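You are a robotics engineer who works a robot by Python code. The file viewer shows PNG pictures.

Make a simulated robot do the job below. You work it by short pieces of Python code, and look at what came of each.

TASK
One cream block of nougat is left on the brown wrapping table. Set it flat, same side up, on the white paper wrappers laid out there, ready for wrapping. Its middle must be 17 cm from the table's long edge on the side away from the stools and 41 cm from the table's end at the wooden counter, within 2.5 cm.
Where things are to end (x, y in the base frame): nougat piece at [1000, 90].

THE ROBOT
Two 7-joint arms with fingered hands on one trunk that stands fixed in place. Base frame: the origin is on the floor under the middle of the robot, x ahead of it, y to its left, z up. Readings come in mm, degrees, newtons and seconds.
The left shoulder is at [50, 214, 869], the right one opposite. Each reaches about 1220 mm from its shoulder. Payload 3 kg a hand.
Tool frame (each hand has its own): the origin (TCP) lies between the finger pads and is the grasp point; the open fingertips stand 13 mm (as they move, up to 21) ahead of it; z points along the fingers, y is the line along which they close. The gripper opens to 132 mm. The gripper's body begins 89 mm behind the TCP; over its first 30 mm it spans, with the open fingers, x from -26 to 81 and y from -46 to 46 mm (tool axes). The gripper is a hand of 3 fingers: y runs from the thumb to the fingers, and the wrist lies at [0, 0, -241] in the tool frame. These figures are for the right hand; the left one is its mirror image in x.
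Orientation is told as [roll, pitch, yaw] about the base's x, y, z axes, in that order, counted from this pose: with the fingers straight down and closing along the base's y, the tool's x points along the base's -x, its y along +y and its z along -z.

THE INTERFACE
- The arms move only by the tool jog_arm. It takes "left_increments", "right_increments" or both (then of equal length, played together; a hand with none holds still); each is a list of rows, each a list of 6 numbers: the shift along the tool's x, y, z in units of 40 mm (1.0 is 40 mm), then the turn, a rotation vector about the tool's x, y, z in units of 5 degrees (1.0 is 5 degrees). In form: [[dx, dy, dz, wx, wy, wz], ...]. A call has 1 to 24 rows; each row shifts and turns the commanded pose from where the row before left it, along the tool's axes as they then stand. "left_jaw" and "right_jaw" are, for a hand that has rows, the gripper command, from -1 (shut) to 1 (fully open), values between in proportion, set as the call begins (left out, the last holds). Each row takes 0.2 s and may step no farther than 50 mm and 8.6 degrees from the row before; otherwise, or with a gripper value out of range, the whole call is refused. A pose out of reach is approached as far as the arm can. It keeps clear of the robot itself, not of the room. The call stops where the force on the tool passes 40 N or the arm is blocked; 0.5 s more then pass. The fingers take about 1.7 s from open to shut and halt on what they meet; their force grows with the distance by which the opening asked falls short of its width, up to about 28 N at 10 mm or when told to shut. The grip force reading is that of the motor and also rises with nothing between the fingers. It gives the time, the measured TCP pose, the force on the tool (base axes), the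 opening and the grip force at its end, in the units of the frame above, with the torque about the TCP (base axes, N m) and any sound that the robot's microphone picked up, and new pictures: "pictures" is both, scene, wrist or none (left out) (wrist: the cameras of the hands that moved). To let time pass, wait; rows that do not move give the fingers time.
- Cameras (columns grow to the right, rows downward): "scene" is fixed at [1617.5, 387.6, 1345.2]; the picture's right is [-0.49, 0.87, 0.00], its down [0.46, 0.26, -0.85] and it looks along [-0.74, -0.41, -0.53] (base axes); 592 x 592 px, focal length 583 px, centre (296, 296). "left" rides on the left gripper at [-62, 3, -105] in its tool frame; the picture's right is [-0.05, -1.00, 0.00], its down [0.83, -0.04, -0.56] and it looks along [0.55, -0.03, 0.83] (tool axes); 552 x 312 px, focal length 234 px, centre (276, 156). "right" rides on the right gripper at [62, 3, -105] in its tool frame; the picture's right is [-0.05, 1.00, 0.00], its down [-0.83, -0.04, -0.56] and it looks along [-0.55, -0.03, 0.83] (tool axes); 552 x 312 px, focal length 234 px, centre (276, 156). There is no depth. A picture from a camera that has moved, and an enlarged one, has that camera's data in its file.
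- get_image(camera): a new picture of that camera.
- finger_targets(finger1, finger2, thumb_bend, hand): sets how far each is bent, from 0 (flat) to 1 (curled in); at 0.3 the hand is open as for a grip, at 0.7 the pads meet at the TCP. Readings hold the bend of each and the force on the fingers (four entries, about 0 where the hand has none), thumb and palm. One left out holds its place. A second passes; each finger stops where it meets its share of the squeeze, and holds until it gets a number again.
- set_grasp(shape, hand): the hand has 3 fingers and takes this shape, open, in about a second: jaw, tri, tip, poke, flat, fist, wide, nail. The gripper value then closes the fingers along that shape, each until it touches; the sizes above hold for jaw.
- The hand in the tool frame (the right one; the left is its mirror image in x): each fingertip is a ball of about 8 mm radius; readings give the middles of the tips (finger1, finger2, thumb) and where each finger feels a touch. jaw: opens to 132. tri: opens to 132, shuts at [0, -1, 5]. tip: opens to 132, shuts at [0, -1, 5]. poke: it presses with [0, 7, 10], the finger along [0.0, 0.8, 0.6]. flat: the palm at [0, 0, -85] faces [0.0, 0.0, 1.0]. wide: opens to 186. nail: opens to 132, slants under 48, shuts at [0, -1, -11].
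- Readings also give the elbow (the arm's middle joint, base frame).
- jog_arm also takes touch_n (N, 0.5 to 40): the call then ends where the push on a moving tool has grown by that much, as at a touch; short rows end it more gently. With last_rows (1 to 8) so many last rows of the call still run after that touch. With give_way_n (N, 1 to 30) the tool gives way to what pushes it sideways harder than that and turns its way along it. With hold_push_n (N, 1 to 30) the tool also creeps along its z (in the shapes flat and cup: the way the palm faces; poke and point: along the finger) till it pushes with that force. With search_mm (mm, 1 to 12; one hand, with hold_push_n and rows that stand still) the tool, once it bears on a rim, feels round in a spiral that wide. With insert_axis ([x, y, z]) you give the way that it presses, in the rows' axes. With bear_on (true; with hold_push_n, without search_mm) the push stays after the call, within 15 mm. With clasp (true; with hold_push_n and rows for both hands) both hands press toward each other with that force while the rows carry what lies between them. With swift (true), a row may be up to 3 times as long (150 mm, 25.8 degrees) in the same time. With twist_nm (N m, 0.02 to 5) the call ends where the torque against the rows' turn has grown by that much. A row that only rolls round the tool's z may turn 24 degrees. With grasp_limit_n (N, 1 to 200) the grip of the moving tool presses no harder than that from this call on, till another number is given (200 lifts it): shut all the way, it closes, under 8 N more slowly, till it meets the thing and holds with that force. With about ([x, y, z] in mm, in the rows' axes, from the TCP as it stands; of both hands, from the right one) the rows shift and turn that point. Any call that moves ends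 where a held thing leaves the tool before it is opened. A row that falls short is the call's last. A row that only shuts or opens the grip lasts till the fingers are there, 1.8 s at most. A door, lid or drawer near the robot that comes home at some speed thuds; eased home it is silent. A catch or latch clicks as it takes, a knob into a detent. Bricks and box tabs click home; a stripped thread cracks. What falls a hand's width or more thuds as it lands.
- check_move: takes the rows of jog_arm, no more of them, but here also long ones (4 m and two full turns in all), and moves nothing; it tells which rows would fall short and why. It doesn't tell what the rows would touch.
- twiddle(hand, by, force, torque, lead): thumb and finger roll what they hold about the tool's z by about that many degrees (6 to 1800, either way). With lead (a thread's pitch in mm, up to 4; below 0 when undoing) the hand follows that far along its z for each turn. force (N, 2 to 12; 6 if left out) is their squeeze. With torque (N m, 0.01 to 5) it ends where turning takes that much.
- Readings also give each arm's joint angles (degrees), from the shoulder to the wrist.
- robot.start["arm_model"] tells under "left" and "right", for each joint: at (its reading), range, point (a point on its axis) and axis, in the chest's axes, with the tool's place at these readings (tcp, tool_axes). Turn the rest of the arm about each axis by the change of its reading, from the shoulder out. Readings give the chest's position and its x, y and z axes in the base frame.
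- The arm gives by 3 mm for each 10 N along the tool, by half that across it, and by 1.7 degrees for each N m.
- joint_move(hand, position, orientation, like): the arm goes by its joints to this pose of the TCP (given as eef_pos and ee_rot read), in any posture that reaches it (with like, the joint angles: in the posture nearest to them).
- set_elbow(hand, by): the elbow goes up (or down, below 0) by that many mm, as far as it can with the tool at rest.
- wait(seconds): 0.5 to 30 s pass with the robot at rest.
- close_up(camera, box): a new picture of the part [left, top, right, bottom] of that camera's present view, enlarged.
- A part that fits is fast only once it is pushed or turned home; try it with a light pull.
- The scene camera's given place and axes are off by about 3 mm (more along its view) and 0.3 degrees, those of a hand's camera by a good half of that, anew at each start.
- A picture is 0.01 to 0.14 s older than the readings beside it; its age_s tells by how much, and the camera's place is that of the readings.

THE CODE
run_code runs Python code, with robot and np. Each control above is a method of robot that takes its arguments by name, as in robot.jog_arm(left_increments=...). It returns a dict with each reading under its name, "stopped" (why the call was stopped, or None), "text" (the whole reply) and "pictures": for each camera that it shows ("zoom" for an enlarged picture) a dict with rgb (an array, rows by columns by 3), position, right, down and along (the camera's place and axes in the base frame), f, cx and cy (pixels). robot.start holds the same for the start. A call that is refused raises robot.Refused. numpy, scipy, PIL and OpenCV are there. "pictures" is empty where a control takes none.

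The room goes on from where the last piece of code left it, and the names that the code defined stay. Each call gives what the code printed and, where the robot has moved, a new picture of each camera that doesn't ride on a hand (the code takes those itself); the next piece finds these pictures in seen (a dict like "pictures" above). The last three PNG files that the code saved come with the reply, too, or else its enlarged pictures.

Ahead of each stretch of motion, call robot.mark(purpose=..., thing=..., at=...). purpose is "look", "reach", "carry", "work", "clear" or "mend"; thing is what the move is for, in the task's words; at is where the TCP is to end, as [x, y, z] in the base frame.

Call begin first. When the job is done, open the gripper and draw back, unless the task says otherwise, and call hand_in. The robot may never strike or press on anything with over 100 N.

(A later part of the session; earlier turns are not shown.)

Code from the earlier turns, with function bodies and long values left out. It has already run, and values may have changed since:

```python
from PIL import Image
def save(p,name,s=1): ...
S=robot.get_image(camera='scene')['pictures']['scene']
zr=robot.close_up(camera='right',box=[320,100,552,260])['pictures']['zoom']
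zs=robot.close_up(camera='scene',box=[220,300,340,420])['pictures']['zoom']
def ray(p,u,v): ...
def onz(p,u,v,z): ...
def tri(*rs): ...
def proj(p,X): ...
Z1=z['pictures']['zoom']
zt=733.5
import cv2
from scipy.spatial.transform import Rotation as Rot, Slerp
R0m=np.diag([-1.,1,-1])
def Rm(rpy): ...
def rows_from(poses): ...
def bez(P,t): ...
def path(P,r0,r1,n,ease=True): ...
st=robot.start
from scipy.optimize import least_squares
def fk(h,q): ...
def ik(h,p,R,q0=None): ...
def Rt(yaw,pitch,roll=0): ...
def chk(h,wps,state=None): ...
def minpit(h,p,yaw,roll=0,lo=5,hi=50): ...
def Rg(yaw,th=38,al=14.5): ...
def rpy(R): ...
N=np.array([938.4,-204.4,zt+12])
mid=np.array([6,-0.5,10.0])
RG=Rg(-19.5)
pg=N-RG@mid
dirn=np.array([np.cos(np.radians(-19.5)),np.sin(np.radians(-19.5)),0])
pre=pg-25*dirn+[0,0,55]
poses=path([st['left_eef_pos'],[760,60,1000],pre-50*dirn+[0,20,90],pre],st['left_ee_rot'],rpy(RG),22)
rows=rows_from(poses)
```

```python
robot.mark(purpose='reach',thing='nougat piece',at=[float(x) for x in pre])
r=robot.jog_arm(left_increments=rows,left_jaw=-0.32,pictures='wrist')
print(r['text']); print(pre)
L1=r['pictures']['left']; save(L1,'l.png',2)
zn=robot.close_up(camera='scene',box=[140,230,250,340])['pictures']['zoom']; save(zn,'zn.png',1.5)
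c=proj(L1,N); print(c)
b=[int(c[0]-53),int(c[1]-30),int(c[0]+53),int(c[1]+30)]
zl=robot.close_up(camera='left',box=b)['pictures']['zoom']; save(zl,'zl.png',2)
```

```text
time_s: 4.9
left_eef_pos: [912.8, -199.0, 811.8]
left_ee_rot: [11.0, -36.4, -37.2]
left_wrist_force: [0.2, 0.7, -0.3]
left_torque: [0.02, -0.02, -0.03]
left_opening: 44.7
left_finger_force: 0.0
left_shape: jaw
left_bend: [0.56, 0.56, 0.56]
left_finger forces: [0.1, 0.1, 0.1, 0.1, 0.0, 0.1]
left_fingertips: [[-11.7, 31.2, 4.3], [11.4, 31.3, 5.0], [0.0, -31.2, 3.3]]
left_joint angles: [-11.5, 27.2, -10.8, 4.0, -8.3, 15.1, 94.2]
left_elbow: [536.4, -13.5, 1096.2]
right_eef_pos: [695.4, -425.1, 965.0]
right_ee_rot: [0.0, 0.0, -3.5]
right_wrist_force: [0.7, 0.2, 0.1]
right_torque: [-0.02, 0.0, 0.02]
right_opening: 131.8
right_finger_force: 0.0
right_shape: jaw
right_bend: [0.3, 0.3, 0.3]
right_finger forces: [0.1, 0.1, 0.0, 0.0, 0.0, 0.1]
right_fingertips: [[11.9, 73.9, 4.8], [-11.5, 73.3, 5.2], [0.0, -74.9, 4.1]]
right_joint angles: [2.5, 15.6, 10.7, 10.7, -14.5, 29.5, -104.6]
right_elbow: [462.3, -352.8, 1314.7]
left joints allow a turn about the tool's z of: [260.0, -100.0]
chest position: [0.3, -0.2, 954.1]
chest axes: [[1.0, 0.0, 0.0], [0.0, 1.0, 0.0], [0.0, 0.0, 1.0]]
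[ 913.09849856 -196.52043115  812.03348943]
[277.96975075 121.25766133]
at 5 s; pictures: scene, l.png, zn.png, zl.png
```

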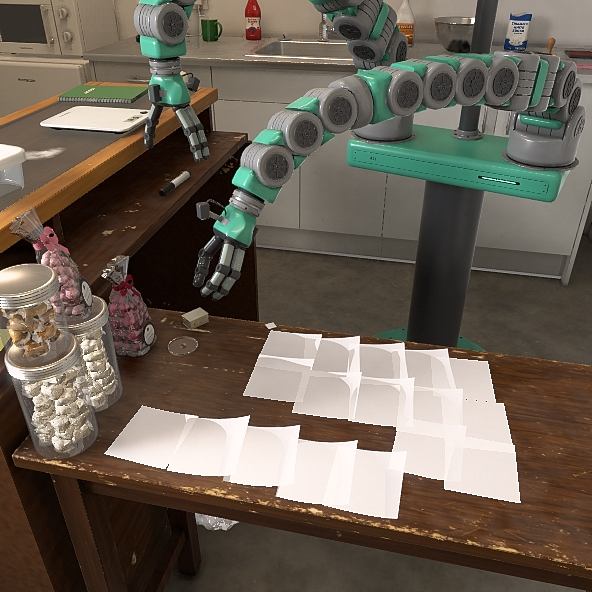

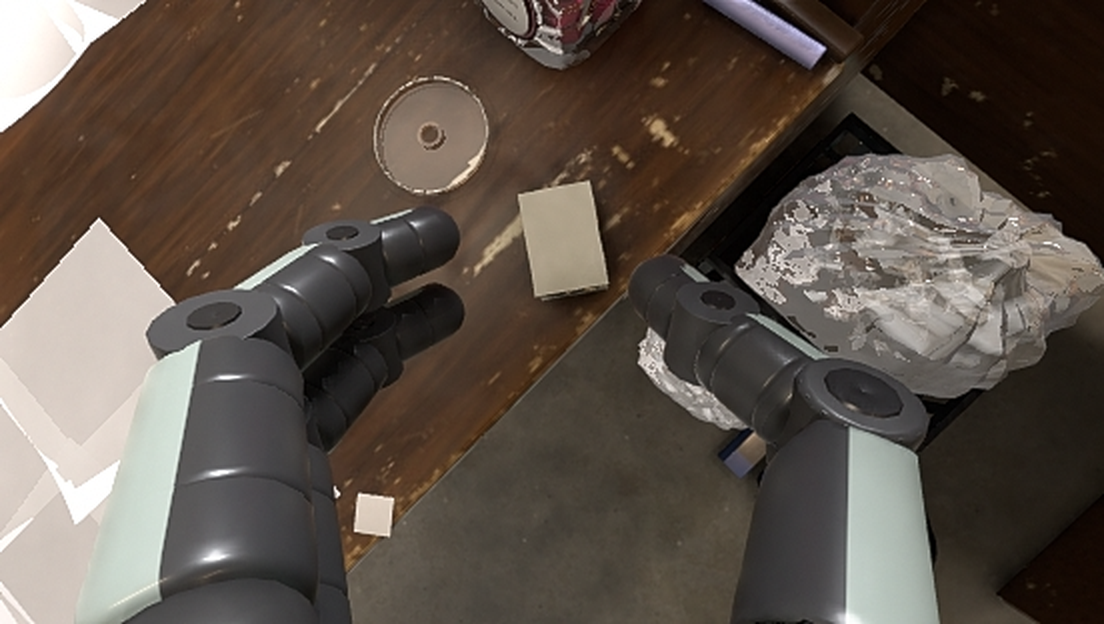

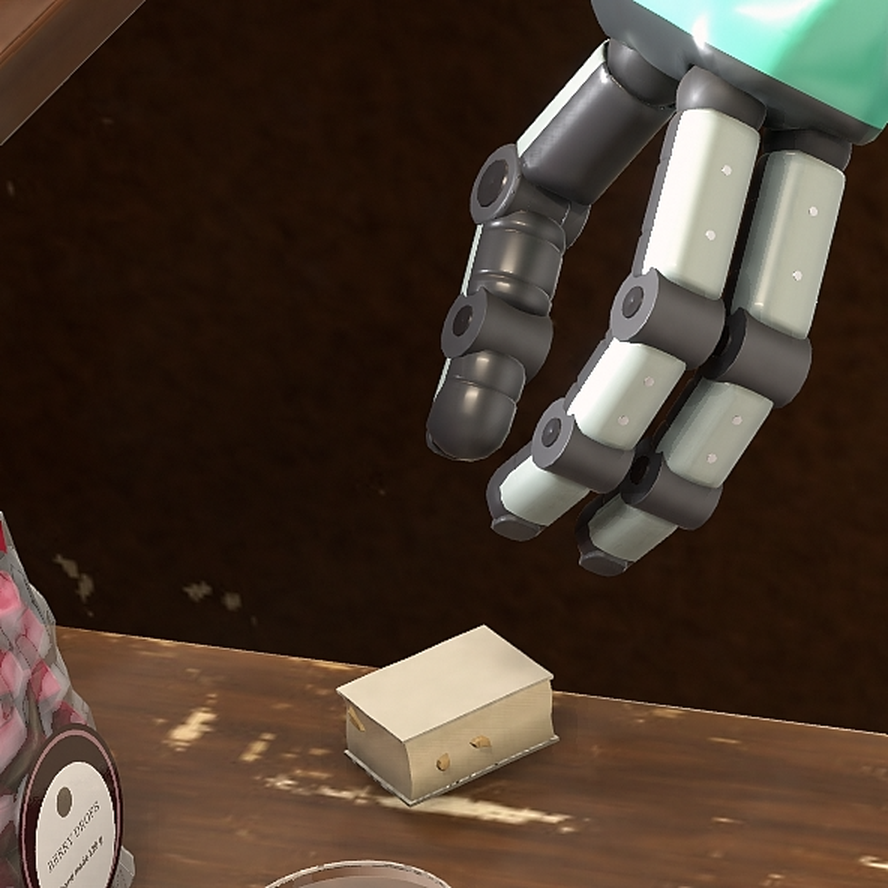

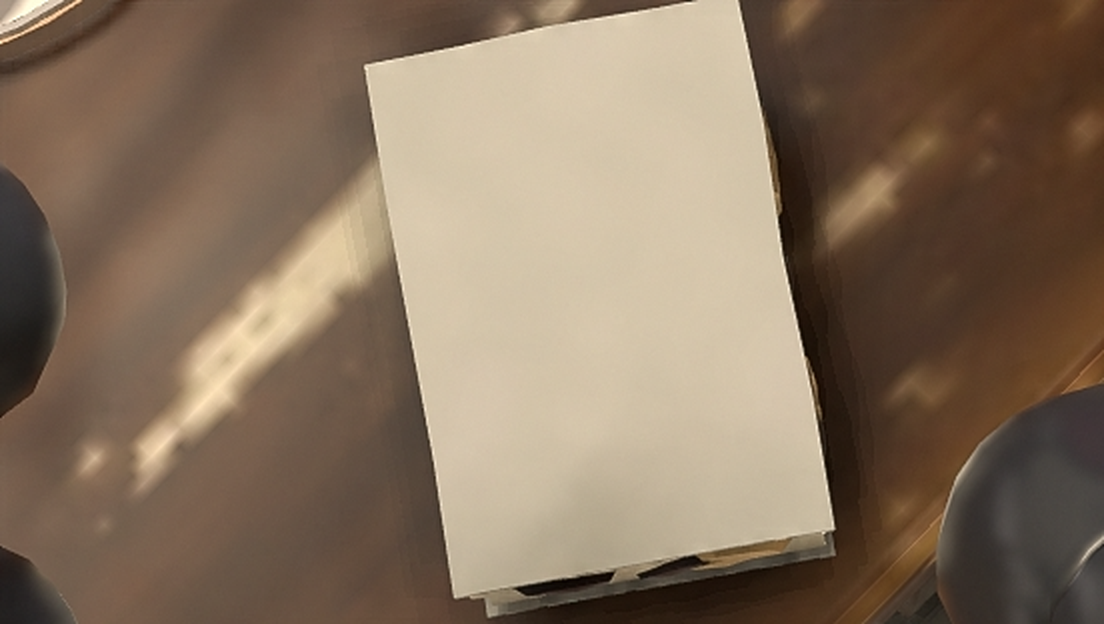

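```python
prs=[((365,65),(404,741)),((454,598),(553,677)),((835,529),(484,625))]
C=[]
for a,b_ in prs:
    x,e=tri(ray(zl,a[0]/2,a[1]/2),ray(zn,b_[0]/1.5,b_[1]/1.5)); C.append(x); print(x.round(1),np.round(e,1))
x,e=tri(ray(L1,589/2,181/2),ray(zn,336/1.5,690/1.5)); print(x.round(1),e)
print('bottom',tri(ray(zl,490/2,617/2),ray(zn,559/1.5,738/1.5)))
print('scrap',tri(ray(L1,390/2,537/2),ray(zs,393/1.5,166/1.5)),tri(ray(L1,390/2,537/2),ray(zr,888/2,164/2)))
for h in (749,751,753):
    T=[onz(zl,a[0]/2,a[1]/2,h) for a,_ in prs]
    print(h,((T[0]+T[2])/2).round(1),np.linalg.norm(T[0]-T[1]).round(1),np.linalg.norm(T[2]-T[1]).round(1),np.degrees(np.arctan2(*(T[0]-T[1])[[1,0]])).round(1))
P=np.array(r['left_eef_pos']);Rn=Rm(r['left_ee_rot'])
tips=[P+Rn@np.array(t) for t in r['left_fingertips']]; print(np.round(tips,1))
def draw(p,name,s):
    im=cv2.resize(p['rgb'],None,fx=s,fy=s,interpolation=cv2.INTER_CUBIC)
    for t in tips:
        c=proj(p,t)*s; rad=8*p['f']*s/((t-p['position'])@p['along'])
        cv2.circle(im,(int(c[0]),int(c[1])),int(rad),(255,0,0),1)
    Image.fromarray(im).save(name)
draw(zn,'zn.png',1.5); draw(L1,'l.png',2)
```

```text
[ 961.3 -199.5  750.3] [1.1 1.1]
[ 922.4 -186.6  748.7] [0.2 0.2]
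[ 912.7 -214.1  748.5] [0.6 0.6]
[ 951.8 -226.5  749.6] [1.2192070494994203, 1.2192070494994434]
bottom (array([ 922.18579084, -186.87385193,  731.6409158 ]), [0.2559932069068284, 0.2559932069070026])
scrap (array([865.16964002, -81.20561599, 732.20225316]), [2.040993188908427, 2.0409931889085327]) (array([865.13859328, -85.23872372, 739.51794804]), [1.0502982375457168, 1.0502982375456997])
749 [ 937.8 -207.5  749. ] 42.2 29.3 -18.7
751 [ 937.3 -207.4  751. ] 41.8 29.0 -18.7
753 [ 936.8 -207.4  753. ] 41.3 28.7 -18.7
[[ 938.5 -179.   820.1]
 [ 924.1 -167.8  805.9]
 [ 899.  -226.2  804.4]]
at 5 s; pictures: zn.png, l.png
```

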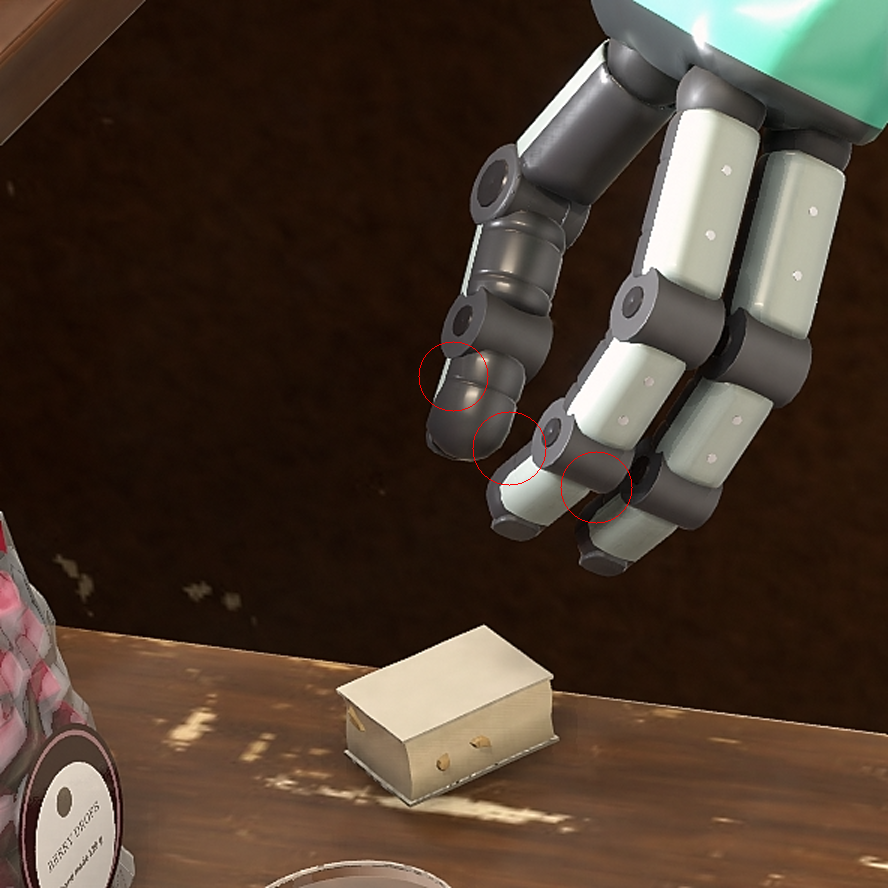

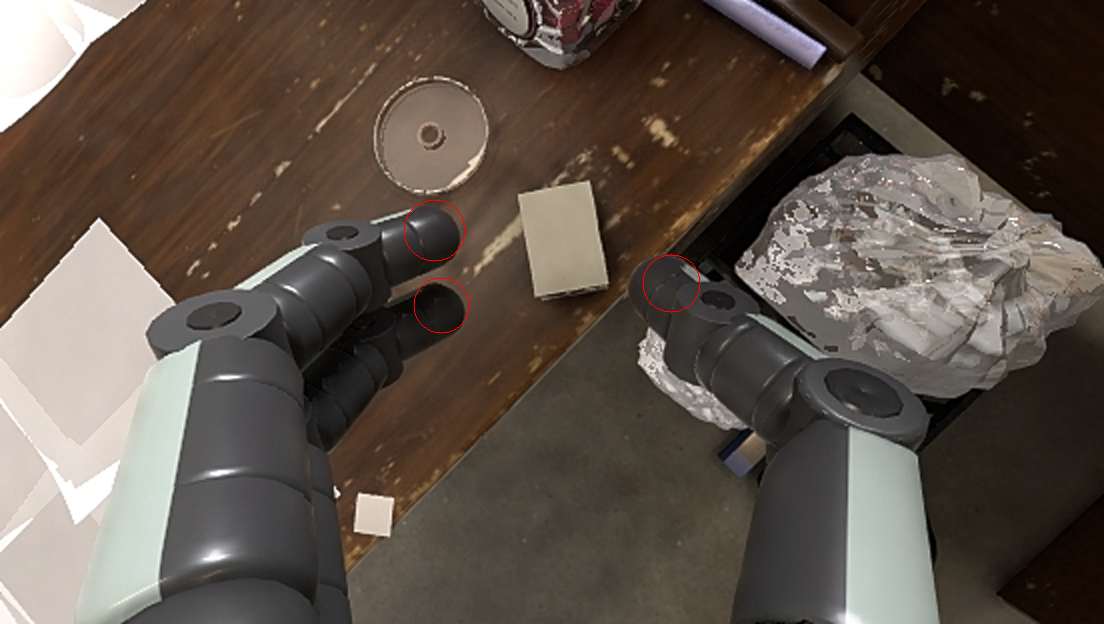

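```python
zh=robot.close_up(camera='scene',box=[125,80,225,180])['pictures']['zoom']
PR=np.array(r['right_eef_pos']);RR=Rm(r['right_ee_rot'])
tipsL=tips
tipsR=[PR+RR@np.array(t) for t in r['right_fingertips']]
tips=tipsR; draw(zh,'zh.png',1.5)
print([ (proj(zh,t)*1.5).round(0) for t in tipsR],[ (proj(zn,t)*1.5).round(0) for t in tipsL])
zl2=robot.close_up(camera='left',box=[140,60,400,207])['pictures']['zoom']
tips=tipsL; draw(zl2,'zl2.png',2)
S0=robot.start['pictures']['scene']
PL0=np.array(st['left_eef_pos']);RL0=Rm(st['left_ee_rot'])
tipsL0=[PL0+RL0@np.array(t) for t in st['left_fingertips']]
p={k:v for k,v in S0.items()}; p['rgb']=np.ascontiguousarray(S0['rgb'][90:190,470:592]); p['cx']=S0['cx']-470; p['cy']=S0['cy']-90
tips=tipsL0; draw(p,'s0.png',8)
print([ (proj(p,t)*8).round(0) for t in tipsL0])
```

```text
[array([702., 630.]), array([633., 659.]), array([198., 533.])] [array([509., 448.]), array([596., 487.]), array([454., 377.])]
[array([840., 599.]), array([865., 566.]), array([136., 453.])]
at 5 s; pictures: zh.png, zl2.png, s0.png
```

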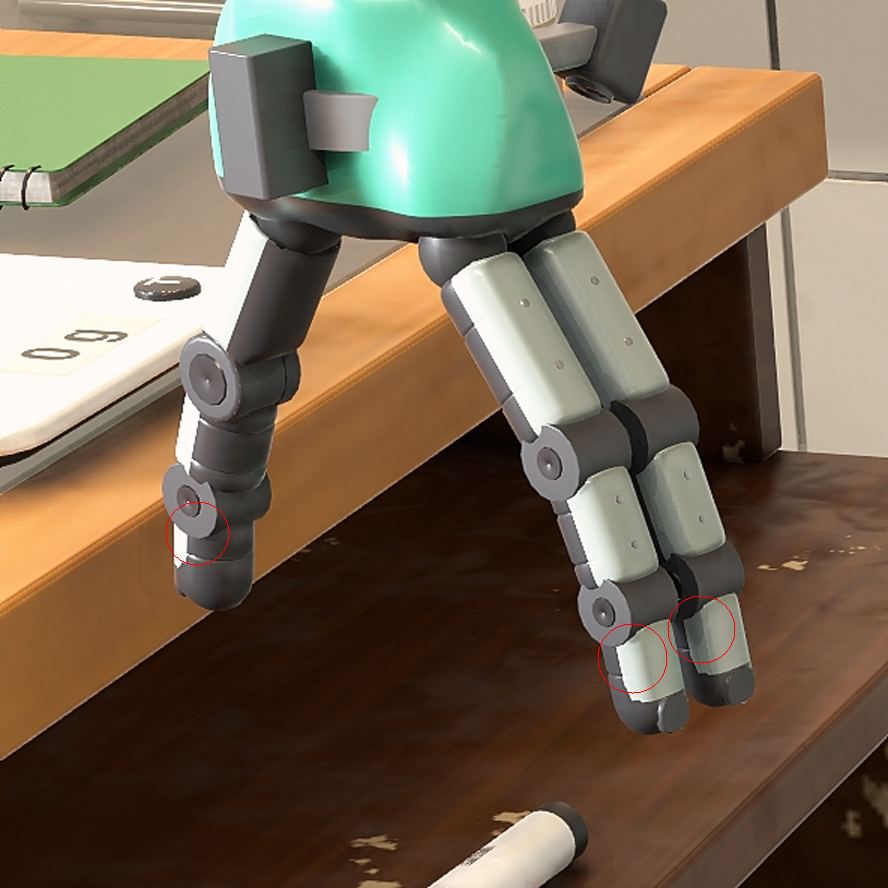

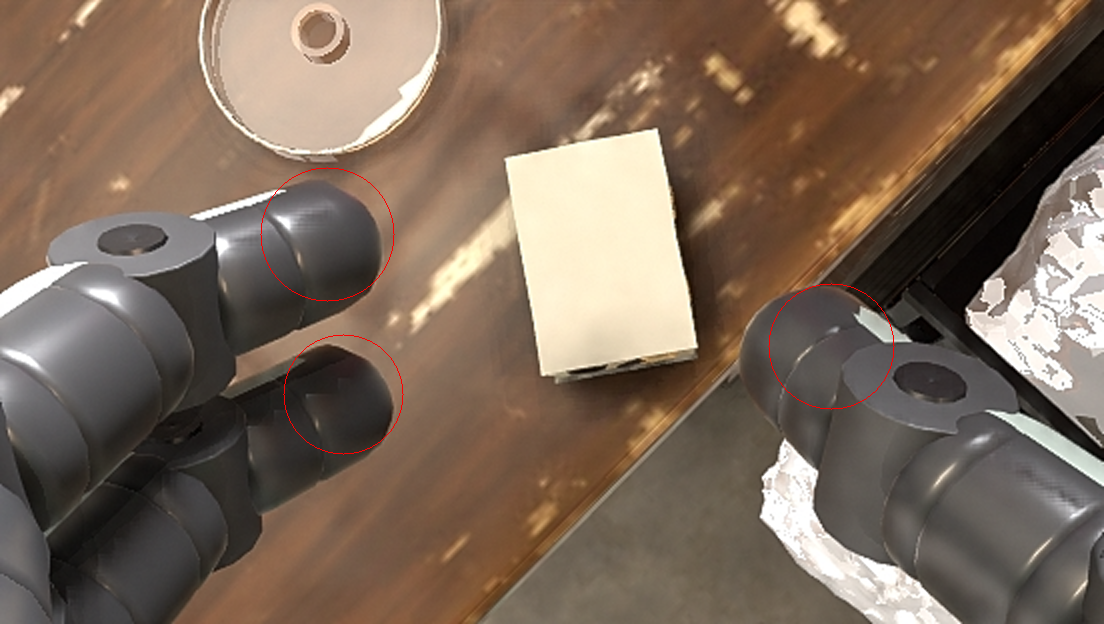

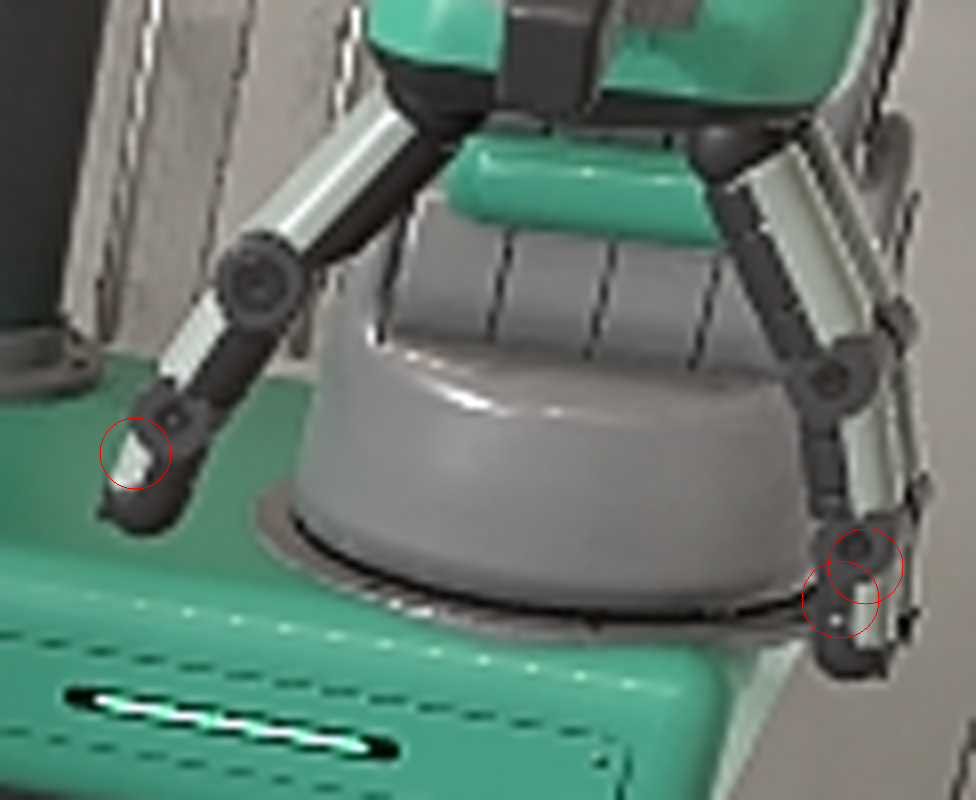

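```python
def adj(p,d):
    q=dict(p); A=Rot.from_rotvec(d[3:],degrees=True).as_matrix()
    q['position']=np.array(p['position'])+d[:3]
    for k in ('right','down','along'): q[k]=A@np.array(p[k])
    return q
obsS=[(zh,1.5,tipsR[0],(718,674)),(zh,1.5,tipsR[1],(647,701)),(zh,1.5,tipsR[2],(216,575)),
      (zn,1.5,tipsL[0],(521,497)),(zn,1.5,tipsL[1],(613,535)),(zn,1.5,tipsL[2],(474,419)),
      (p,8,tipsL0[0],(850,641)),(p,8,tipsL0[2],(145,495))]
obsL=[(tipsL[0],(324,236)),(tipsL[1],(338,398)),(tipsL[2],(808,353))]
def corners(x):
    cx,cy,ztab,h,l,w,a=x
    u=np.array([np.cos(np.radians(a)),np.sin(np.radians(a)),0]);v=np.array([-u[1],u[0],0])
    c=np.array([cx,cy,ztab])
    b=[c+u*l/2+v*w/2,c-u*l/2+v*w/2,c-u*l/2-v*w/2,c+u*l/2-v*w/2]
    return [q+[0,0,h] for q in b],b
def res(x):
    ds,dl,dr,n=x[:6],x[6:12],x[12:18],x[18:25]
    o=[ds[:3]/3,ds[3:]/0.3,dl[:3]/1.7,dl[3:]/0.17,dr[:3]/1.7,dr[3:]/0.17]
    for pc,s,X,uv in obsS: o.append((proj(adj(pc,ds),X)*s-uv)/6)
    for X,uv in obsL: o.append((proj(adj(zl2,dl),X)*2-uv)/12)
    T,Bm=corners(n)
    for X,uv in zip(T,[(404,741),(553,677),(484,625),(336,690)]): o.append((proj(adj(zn,ds),X)*1.5-uv)/1.5)
    for X,uv in zip([Bm[0],Bm[1],Bm[3]],[(409,806),(559,739),(344,752)]): o.append((proj(adj(zn,ds),X)*1.5-uv)/1.5)
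    for X,uv in zip(T,[(505,157),(541,376),(696,348),(657,128)]): o.append((proj(adj(zl2,dl),X)*2-uv)/1.5)
    sc=np.r_[x[25:27],n[2]+0.3]
    o.append((proj(adj(zs,ds),sc)*1.5-(393,166))/3); o.append((proj(adj(L1,dl),sc)*2-(390,537))/1.5); o.append((proj(adj(zr,dr),sc)*2-(888,164))/3)
    lid=np.r_[x[27:29],n[2]+3.5]
    o.append((proj(adj(Z1,ds),lid)-(196,385))/3); o.append((proj(adj(zl2,dl),lid)*2-(320,32))/3)
    return np.concatenate(o)
x0=np.r_[np.zeros(18),938,-206,740,17,40,27,-19,868,-82,1008,-178]
sol=least_squares(res,x0); x=sol.x
cov=np.linalg.inv(sol.jac.T@sol.jac)
np.set_printoptions(suppress=True,linewidth=160)
print(x[:18].round(2)); print(x[18:].round(1)); print(np.sqrt(np.diag(cov))[18:25].round(1)); print(sol.fun.round(1))
DS=x[:6];DL=x[6:12];NG=x[18:25]
```

```text
[-1.08 -1.26  2.45 -0.19  0.29  0.12  0.05 -1.75  0.57 -0.03  0.02 -0.08  0.24  0.43  0.6   0.06 -0.04  0.  ]
[ 935.6 -209.1  741.3   17.3   40.    27.8  -19.1  865.2  -86.5 1006.2 -181.8]
[0.6 0.6 0.7 0.3 0.2 0.2 0.3]
[-0.4 -0.4  0.8 -0.6  1.   0.4  0.  -1.   0.3 -0.2  0.1 -0.5  0.1  0.3  0.4  0.4 -0.2  0.  -0.2  0.2  0.1  0.5 -0.3  0.5  0.1 -1.2 -0.8 -1.  -1.4 -0.2  0.3
  0.5  0.3  0.3 -0.7  0.6 -0.5  0.3  0.9  0.1 -0.7  0.5  0.2 -0.9  0.6  0.5 -0.3 -0.2  0.9 -0.1  0.3 -0.1 -0.4  0.7  0.5  0.8 -0.2 -0.6 -0.1 -0.2  0.3 -0.3
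 -0.6 -1.2 -0.7  0.1  0.2  0.2  0.   0.5  0.2  0.1]
at 5 s; pictures: none, as the robot has not moved
```

```python
zt=NG[2]
mid=np.array([5.9,0.0,4.4])
RG=Rg(NG[6]); N=np.array([NG[0],NG[1],zt+11.8]); pg=N-RG@mid
P=np.array(r['left_eef_pos'])
poses=path([P,pg+[-6,1,22],pg],r['left_ee_rot'],rpy(RG),11,ease=False)
rows=rows_from(poses)
print(pg,robot.check_move(left_increments=rows)['text'])
robot.mark(purpose='reach',thing='nougat piece',at=[float(v) for v in pg])
r=robot.jog_arm(left_increments=rows,touch_n=4,grasp_limit_n=8,pictures='wrist')
def show(r):
    print(r['stopped'],[l for l in r['text'].split('\n') if not l.startswith(('right','chest'))])
show(r)
P=np.array(r['left_eef_pos']);Rn=Rm(r['left_ee_rot'])
tips=[P+Rn@np.array(t) for t in r['left_fingertips']]; print(np.round(tips,1), P+Rn@mid, N)
zn2=robot.close_up(camera='scene',box=[145,260,245,360])['pictures']['zoom']; draw(adj(zn2,DS),'zn.png',1.5)
zl3=robot.close_up(camera='left',box=[160,70,400,206])['pictures']['zoom']; save(zl3,'zl.png',2)
```

```text
[ 936.77842267 -211.10115652  760.12465235] every row is in reach
left fingertips at the last pose, as now bent (base frame): [[963.0, -190.0, 768.0], [948.0, -178.0, 754.0], [923.0, -236.0, 752.0]]
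None ['time_s: 7.7', 'left_eef_pos: [937.2, -207.7, 760.9]', 'left_ee_rot: [10.9, -36.4, -37.8]', 'left_wrist_force: [0.9, 0.1, 0.0]', 'left_torque: [0.0, -0.02, 0.05]', 'left_opening: 44.7', 'left_finger_force: 0.0', 'left_shape: jaw', 'left_bend: [0.56, 0.56, 0.56]', 'left_finger forces: [0.0, 0.0, 0.0, 0.0, 0.1, 0.0]', 'left_fingertips: [[-11.7, 31.2, 4.3], [11.4, 31.3, 5.0], [0.0, -31.2, 3.3]]', 'left_joint angles: [-16.8, 32.6, -7.0, -2.5, -10.0, 18.4, 88.9]', 'left_elbow: [553.5, -26.7, 1009.9]', "left joints allow a turn about the tool's z of: [260.0, -90.0]"]
[[ 963.1 -188.   769.2]
 [ 948.9 -176.7  754.9]
 [ 923.1 -234.7  753.5]] [ 935.98351207 -205.70341204  753.92118967] [ 935.56782982 -209.11900733  753.14070293]
at 8 s; pictures: scene, zn.png, zl.png
```

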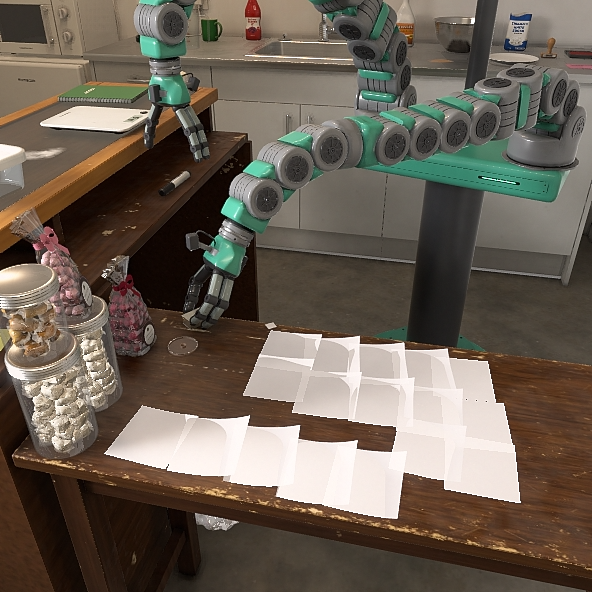

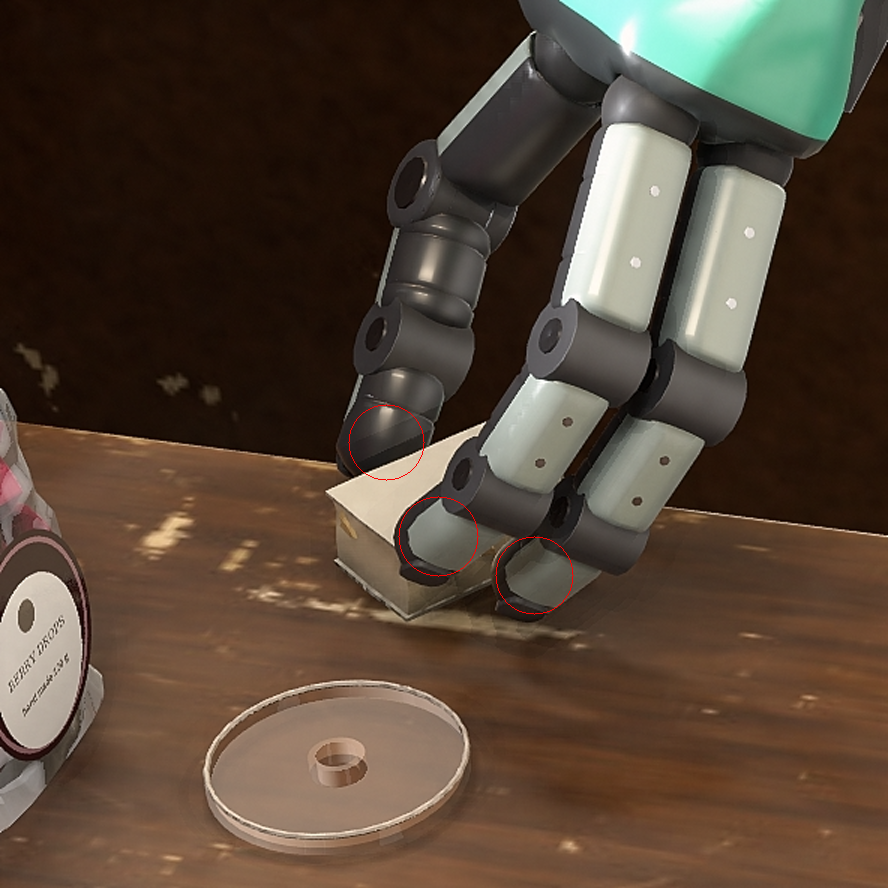

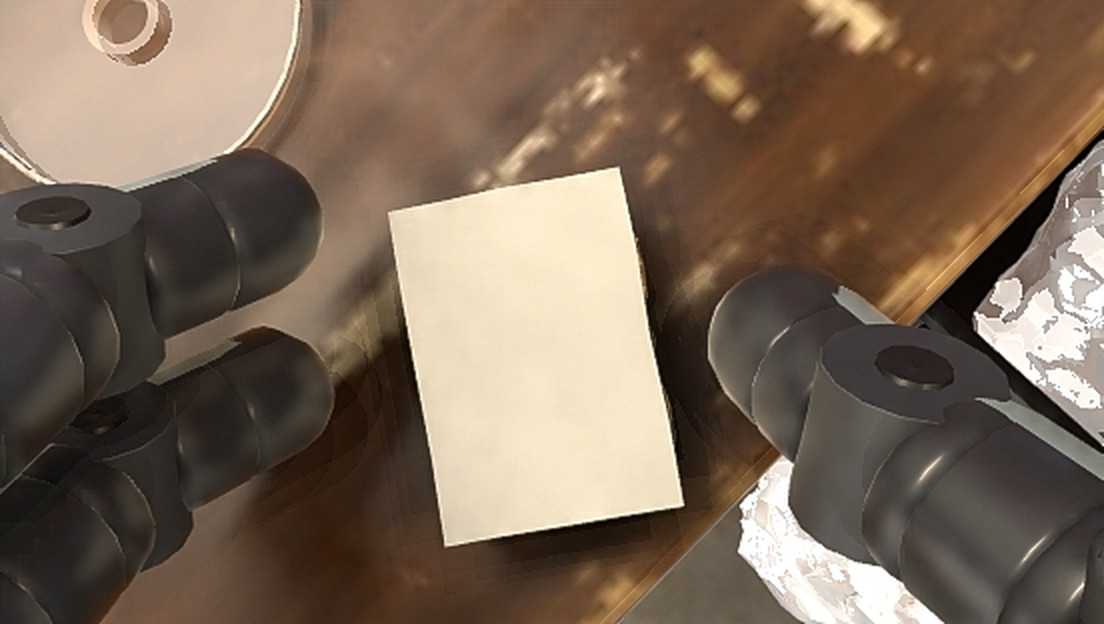

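```python
robot.mark(purpose='reach',thing='nougat piece',at=[float(v) for v in P])
r=robot.finger_targets(finger2=0.69,thumb_bend=0.69,hand='left')
show(r)
P=np.array(r['left_eef_pos']);Rn=Rm(r['left_ee_rot'])
tips=[P+Rn@np.array(t) for t in r['left_fingertips']]; print(np.round(tips,1))
zn2=robot.close_up(camera='scene',box=[145,260,245,360])['pictures']['zoom']; save(zn2,'zn.png',1.5)
zl4=robot.close_up(camera='left',box=[160,70,400,206])['pictures']['zoom']; save(zl4,'zl.png',2)
```

```text
None ['time_s: 9.0', 'left_eef_pos: [937.2, -207.7, 761.2]', 'left_ee_rot: [10.9, -36.6, -37.7]', 'left_wrist_force: [-0.4, -0.7, 1.7]', 'left_mean force: [0.04, -0.51, 1.19]', 'left_torque: [-0.07, -0.01, -0.03]', 'left_opening: 39.2', 'left_finger_force: 1.0', 'left_shape: fingers', 'left_bend: [0.56, 0.62, 0.65]', 'left_finger forces: [0.1, 0.5, 0.1, 0.1, 2.4, 0.0]', 'left_fingertips: [[-11.7, 31.2, 4.3], [11.5, 19.5, 7.1], [0.2, -21.6, 6.4]]', 'left_touch: [-, [10.1, 13.2, 7.7], [5.6, -24.2, 15.0]]', 'left_joint angles: [-16.7, 32.5, -7.1, -2.4, -10.0, 18.3, 89.0]', 'left_elbow: [554.5, -27.9, 1008.8]']
[[ 963.1 -187.9  769.5]
 [ 944.  -187.   751.7]
 [ 929.7 -227.2  752.8]]
at 9 s; pictures: scene, zn.png, zl.png
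```

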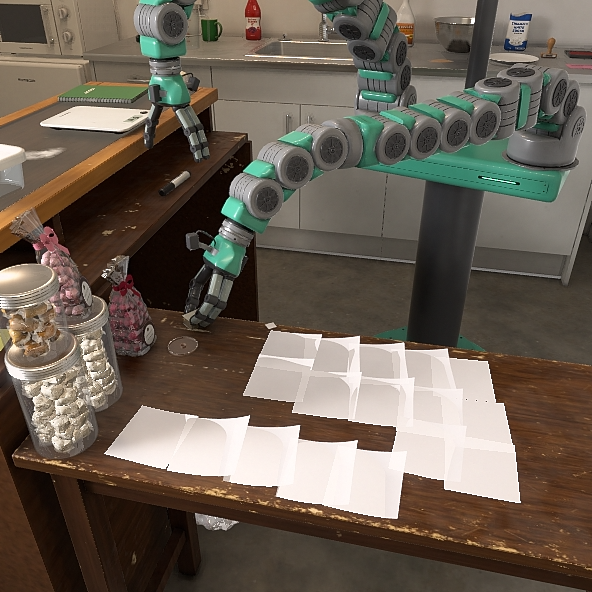

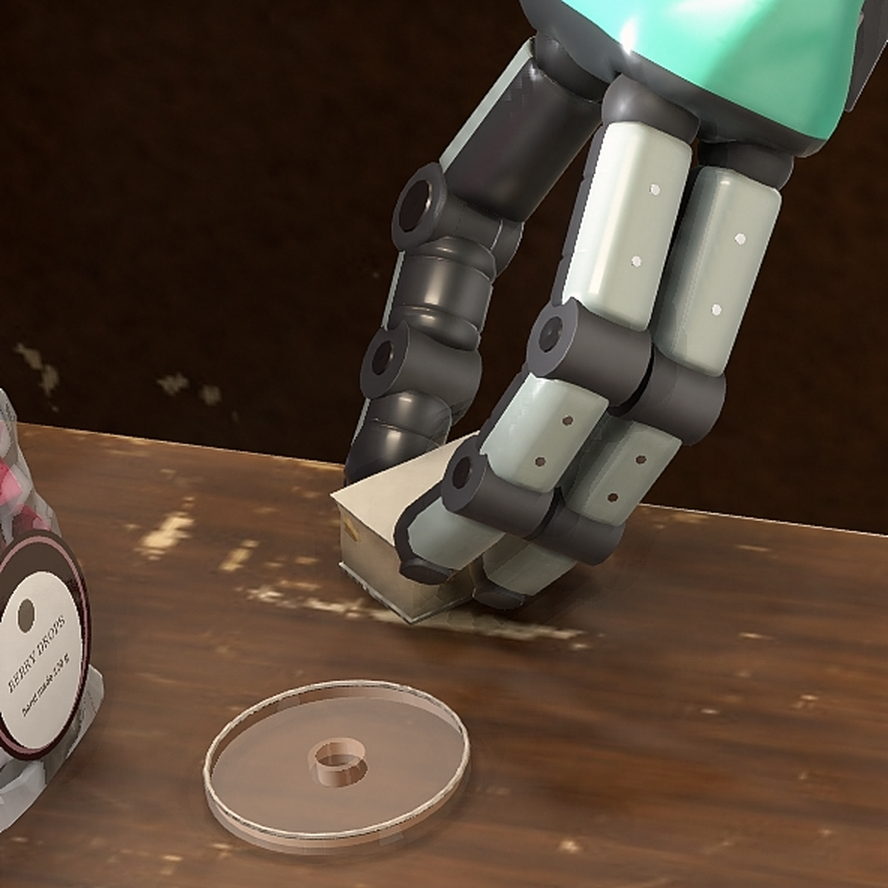

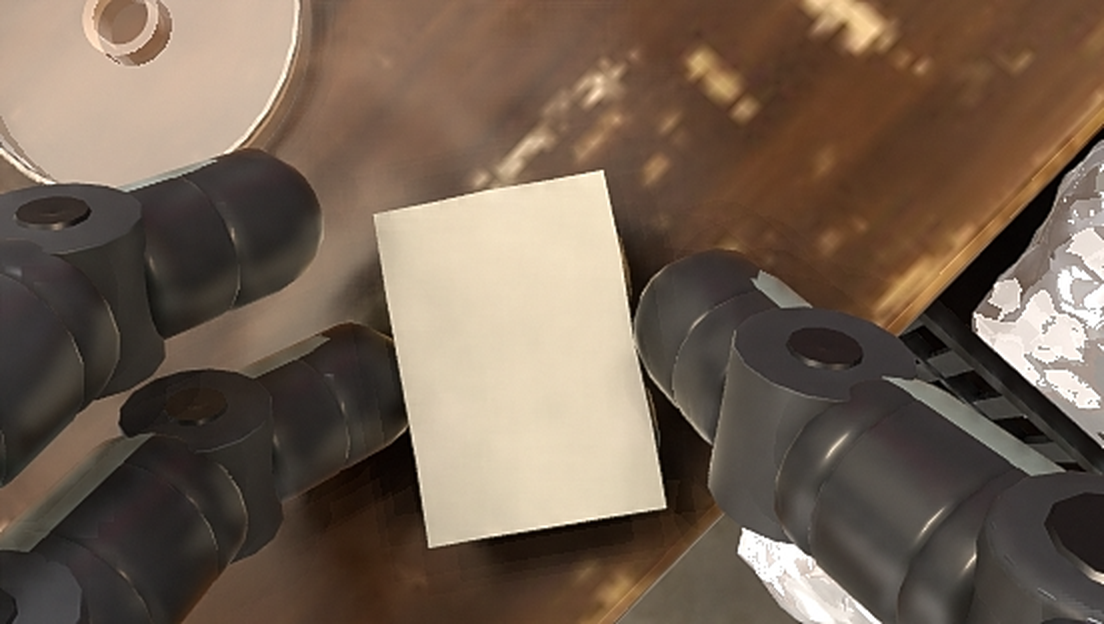

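```python
r=robot.wait(seconds=0.5); show(r)
```

```text
None ['time_s: 9.5', 'left_eef_pos: [935.3, -208.6, 761.1]', 'left_ee_rot: [10.9, -36.6, -37.8]', 'left_wrist_force: [-0.6, -0.7, 2.2]', 'left_mean force: [-0.54, 0.11, 1.74]', 'left_torque: [-0.02, 0.06, 0.02]', 'left_opening: 39.3', 'left_finger_force: 3.2', 'left_shape: fingers', 'left_bend: [0.56, 0.63, 0.66]', 'left_finger forces: [0.1, 2.4, 0.0, 0.0, 4.3, 0.0]', 'left_fingertips: [[-11.7, 31.2, 4.3], [12.3, 18.6, 7.3], [0.2, -21.6, 6.4]]', 'left_touch: [-, [9.9, 11.6, 6.8], [4.3, -20.8, 12.2]]', 'left_joint angles: [-16.6, 32.5, -7.1, -2.3, -10.0, 18.3, 89.1]', 'left_elbow: [553.2, -24.6, 1007.9]']
at 10 s; pictures: scene
```

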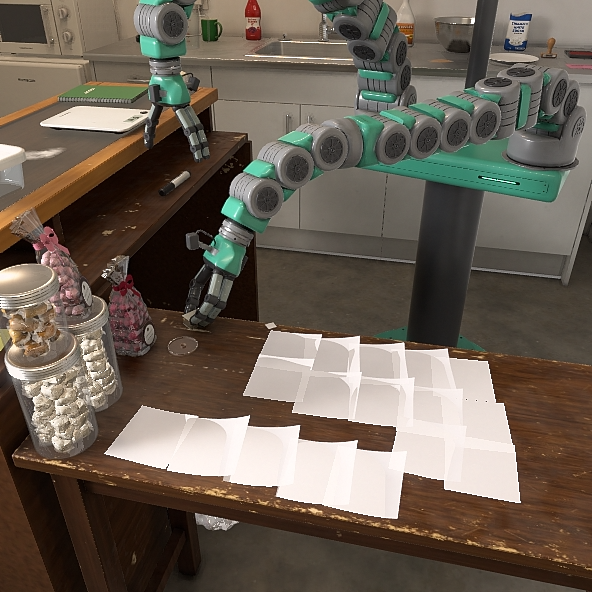

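```python
zl5=robot.close_up(camera='left',box=[160,70,400,206])['pictures']['zoom']
Pgrasp=np.array([936.5,-208.2,761.1]); rot=r['left_ee_rot']
P=np.array(r['left_eef_pos'])
up=P+[0,8,40]
poses=path([P,P+[0,0,25],up],rot,rot,5)
robot.mark(purpose='carry',thing='nougat piece',at=[float(v) for v in up])
r=robot.jog_arm(left_increments=rows_from(poses),pictures='wrist'); show(r)
zn2=robot.close_up(camera='scene',box=[145,250,245,350])['pictures']['zoom']; save(zn2,'zn.png',1.5)
zl6=robot.close_up(camera='left',box=[160,70,400,206])['pictures']['zoom']; save(zl5,'zl5.png',2); save(zl6,'zl.png',2)
```

```text
None ['time_s: 10.9', 'left_eef_pos: [935.4, -201.8, 802.2]', 'left_ee_rot: [11.0, -36.6, -37.8]', 'left_wrist_force: [0.1, -0.4, 0.3]', 'left_torque: [-0.01, 0.01, -0.02]', 'left_opening: 39.4', 'left_finger_force: 2.7', 'left_shape: fingers', 'left_bend: [0.56, 0.63, 0.66]', 'left_finger forces: [0.0, 2.3, 0.1, 0.0, 2.3, 0.0]', 'left_fingertips: [[-11.7, 31.2, 4.3], [12.3, 18.6, 7.3], [0.2, -21.6, 6.4]]', 'left_touch: [-, [10.0, 11.7, 6.8], [2.2, -15.1, 7.2]]', 'left_joint angles: [-14.8, 30.4, -8.0, -0.7, -8.8, 18.1, 89.3]', 'left_elbow: [556.5, -15.0, 1050.7]', "left joints allow a turn about the tool's z of: [260.0, -90.0]"]
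at 11 s; pictures: scene, zn.png, zl5.png, zl.png
```

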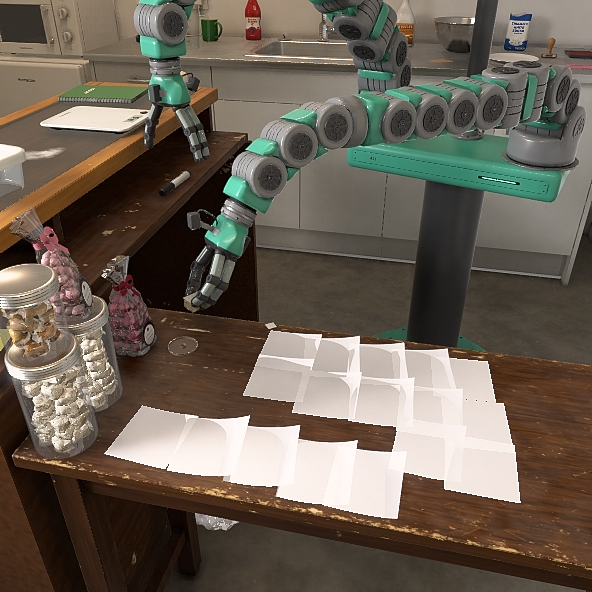

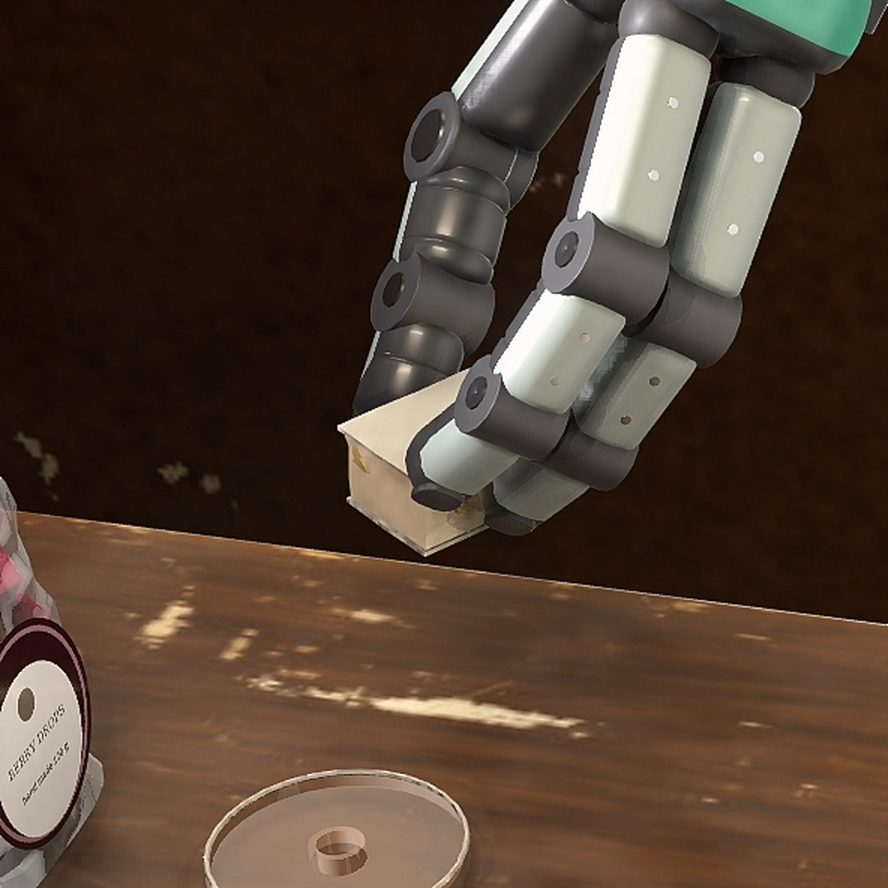

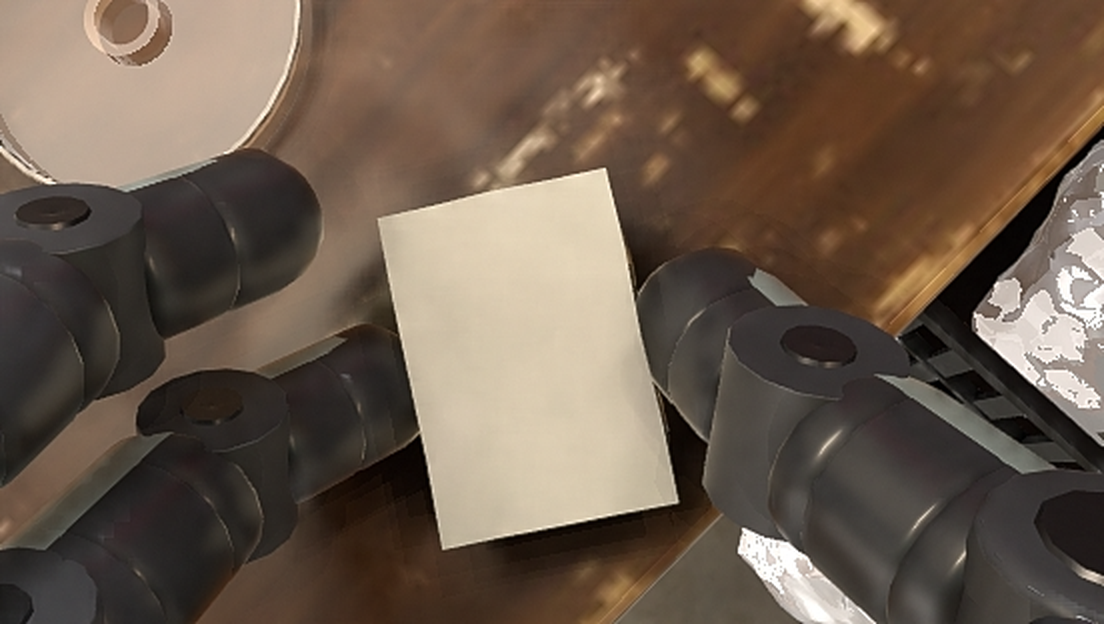

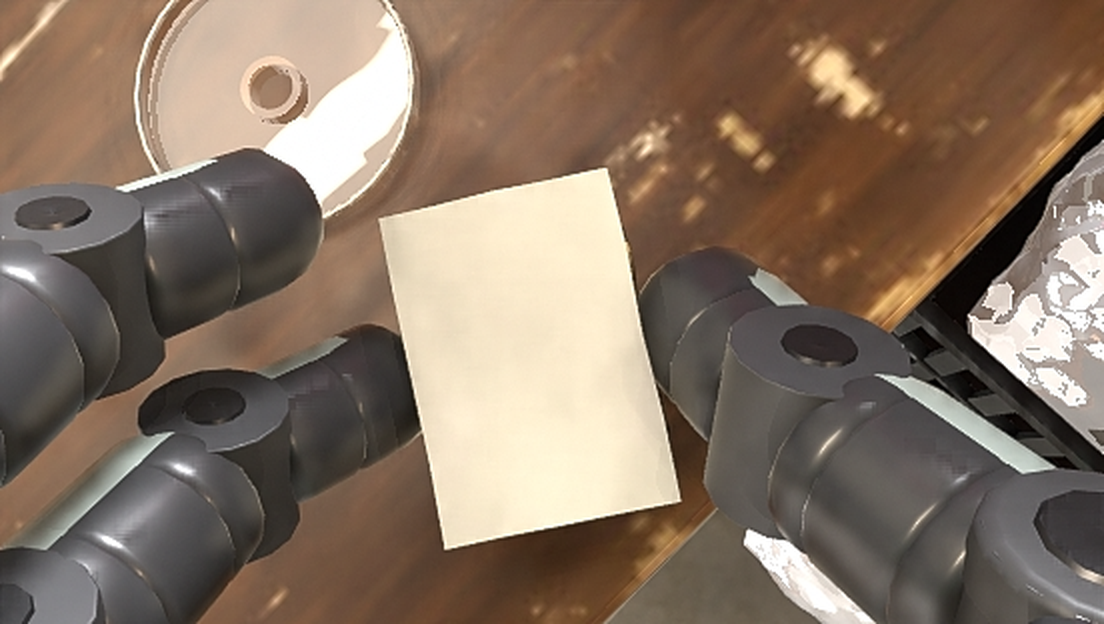

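```python
Sa=adj(S,DS); zt=742.0
e1,e2=onz(adj(Z1,DS),0,166,zt),onz(Sa,591,365,zt)
ed=(e2-e1)/np.linalg.norm(e2-e1); en=np.array([ed[1],-ed[0],0])
c1=onz(Sa,12,455,zt); c0=onz(adj(zr,x[12:18]),131,180,zt)
G=np.array([1000,90,zt])
print(e1,e2,c0,c1,np.degrees(np.arctan2(en[1],en[0])),'from long edge',(G-e1)@en,'from end',(G-c0)@ed,(G-c1)@ed)
P=np.array(r['left_eef_pos']);Rn=Rm(r['left_ee_rot'])
T=[onz(adj(zl6,DL),a/2,b_/2,P[2]-761.1+zt+17.3) for a,b_ in [(380,218),(445,549),(680,502),(608,168)]]
cen=np.mean(T,0)-[0,0,8.65]; hd=np.degrees(np.arctan2(*(T[0]+T[3]-T[1]-T[2])[[1,0]]))
off=Rn.T@(cen-P); print(cen,hd,off,np.linalg.norm(T[0]-T[1]),np.linalg.norm(T[2]-T[1]))
RP=Rot.from_euler('z',16.7-hd,degrees=True).as_matrix()@Rn
pp=G+[0,0,8.65]-RP@off; above=pp+[0,0,25]
print(pp,rpy(RP))
poses=path([P,P+[5,70,28],above+[-5,-50,50],above],r['left_ee_rot'],rpy(RP),16)
rows=rows_from(poses)
t=robot.check_move(left_increments=rows+rows_from([(above,RP),(pp-[0,0,3],RP)]))['text']; print(t)
if t.startswith('every row'):
    robot.mark(purpose='carry',thing='nougat piece',at=[float(v) for v in above])
    r=robot.jog_arm(left_increments=rows,pictures='wrist'); show(r)
    save(r['pictures']['left'],'l.png',2)
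    zn2=robot.close_up(camera='scene',box=[270,320,380,430])['pictures']['zoom']; save(zn2,'zn.png',1.5)
    zl7=robot.close_up(camera='left',box=[160,70,400,206])['pictures']['zoom']; save(zl7,'zl.png',2)
```

```text
[ 940.75741759 -314.58968452  742.        ] [715.26474121 437.78721787 742.        ] [ 945.3460405  -342.25173255  742.        ] [1316.47505188 -229.32403996  742.        ] 16.68384510656861 from long edge 172.90250823688012 from end 398.364809235028 396.7385724002746
[ 934.86607422 -200.27992851  791.75      ] -17.25793572353168 [ 7.31720086 -0.58900455  7.60985146] 39.09548020755528 27.045657745861885
[1001.29195138   89.03742237  761.1       ] [ 11.         -36.6         -3.84206428]
every row is in reach
left fingertips at the last pose, as now bent (base frame): [[1013.0, 121.0, 764.0], [996.0, 110.0, 746.0], [1007.0, 69.0, 747.0]]
stopped in row 8 (left hand): the held thing left the tool; the commanded pose is now the measured one ['time_s: 12.8', 'left_eef_pos: [955.0, -110.4, 818.1]', 'left_ee_rot: [11.0, -36.9, -26.8]', 'left_wrist_force: [-0.1, 0.4, -0.1]', 'left_torque: [0.0, -0.02, -0.03]', 'left_opening: 36.5', 'left_finger_force: 0.0', 'left_shape: fingers', 'left_bend: [0.56, 0.66, 0.67]', 'left_finger forces: [0.0, 0.1, 0.1, 0.0, 0.0, 0.0]', 'left_fingertips: [[-11.7, 31.2, 4.3], [11.5, 14.5, 5.5], [-0.3, -20.3, 6.3]]', 'left_joint angles: [-15.4, 26.9, -4.9, 4.3, -12.2, 15.2, 98.1]', 'left_elbow: [557.5, 14.7, 1105.4]', "left joints allow a turn about the tool's z of: [270.0, -90.0]", 'stopped in row 8 (left hand): the held thing left the tool; the commanded pose is now the measured one']
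at 13 s; pictures: scene, l.png, zn.png, zl.png
```

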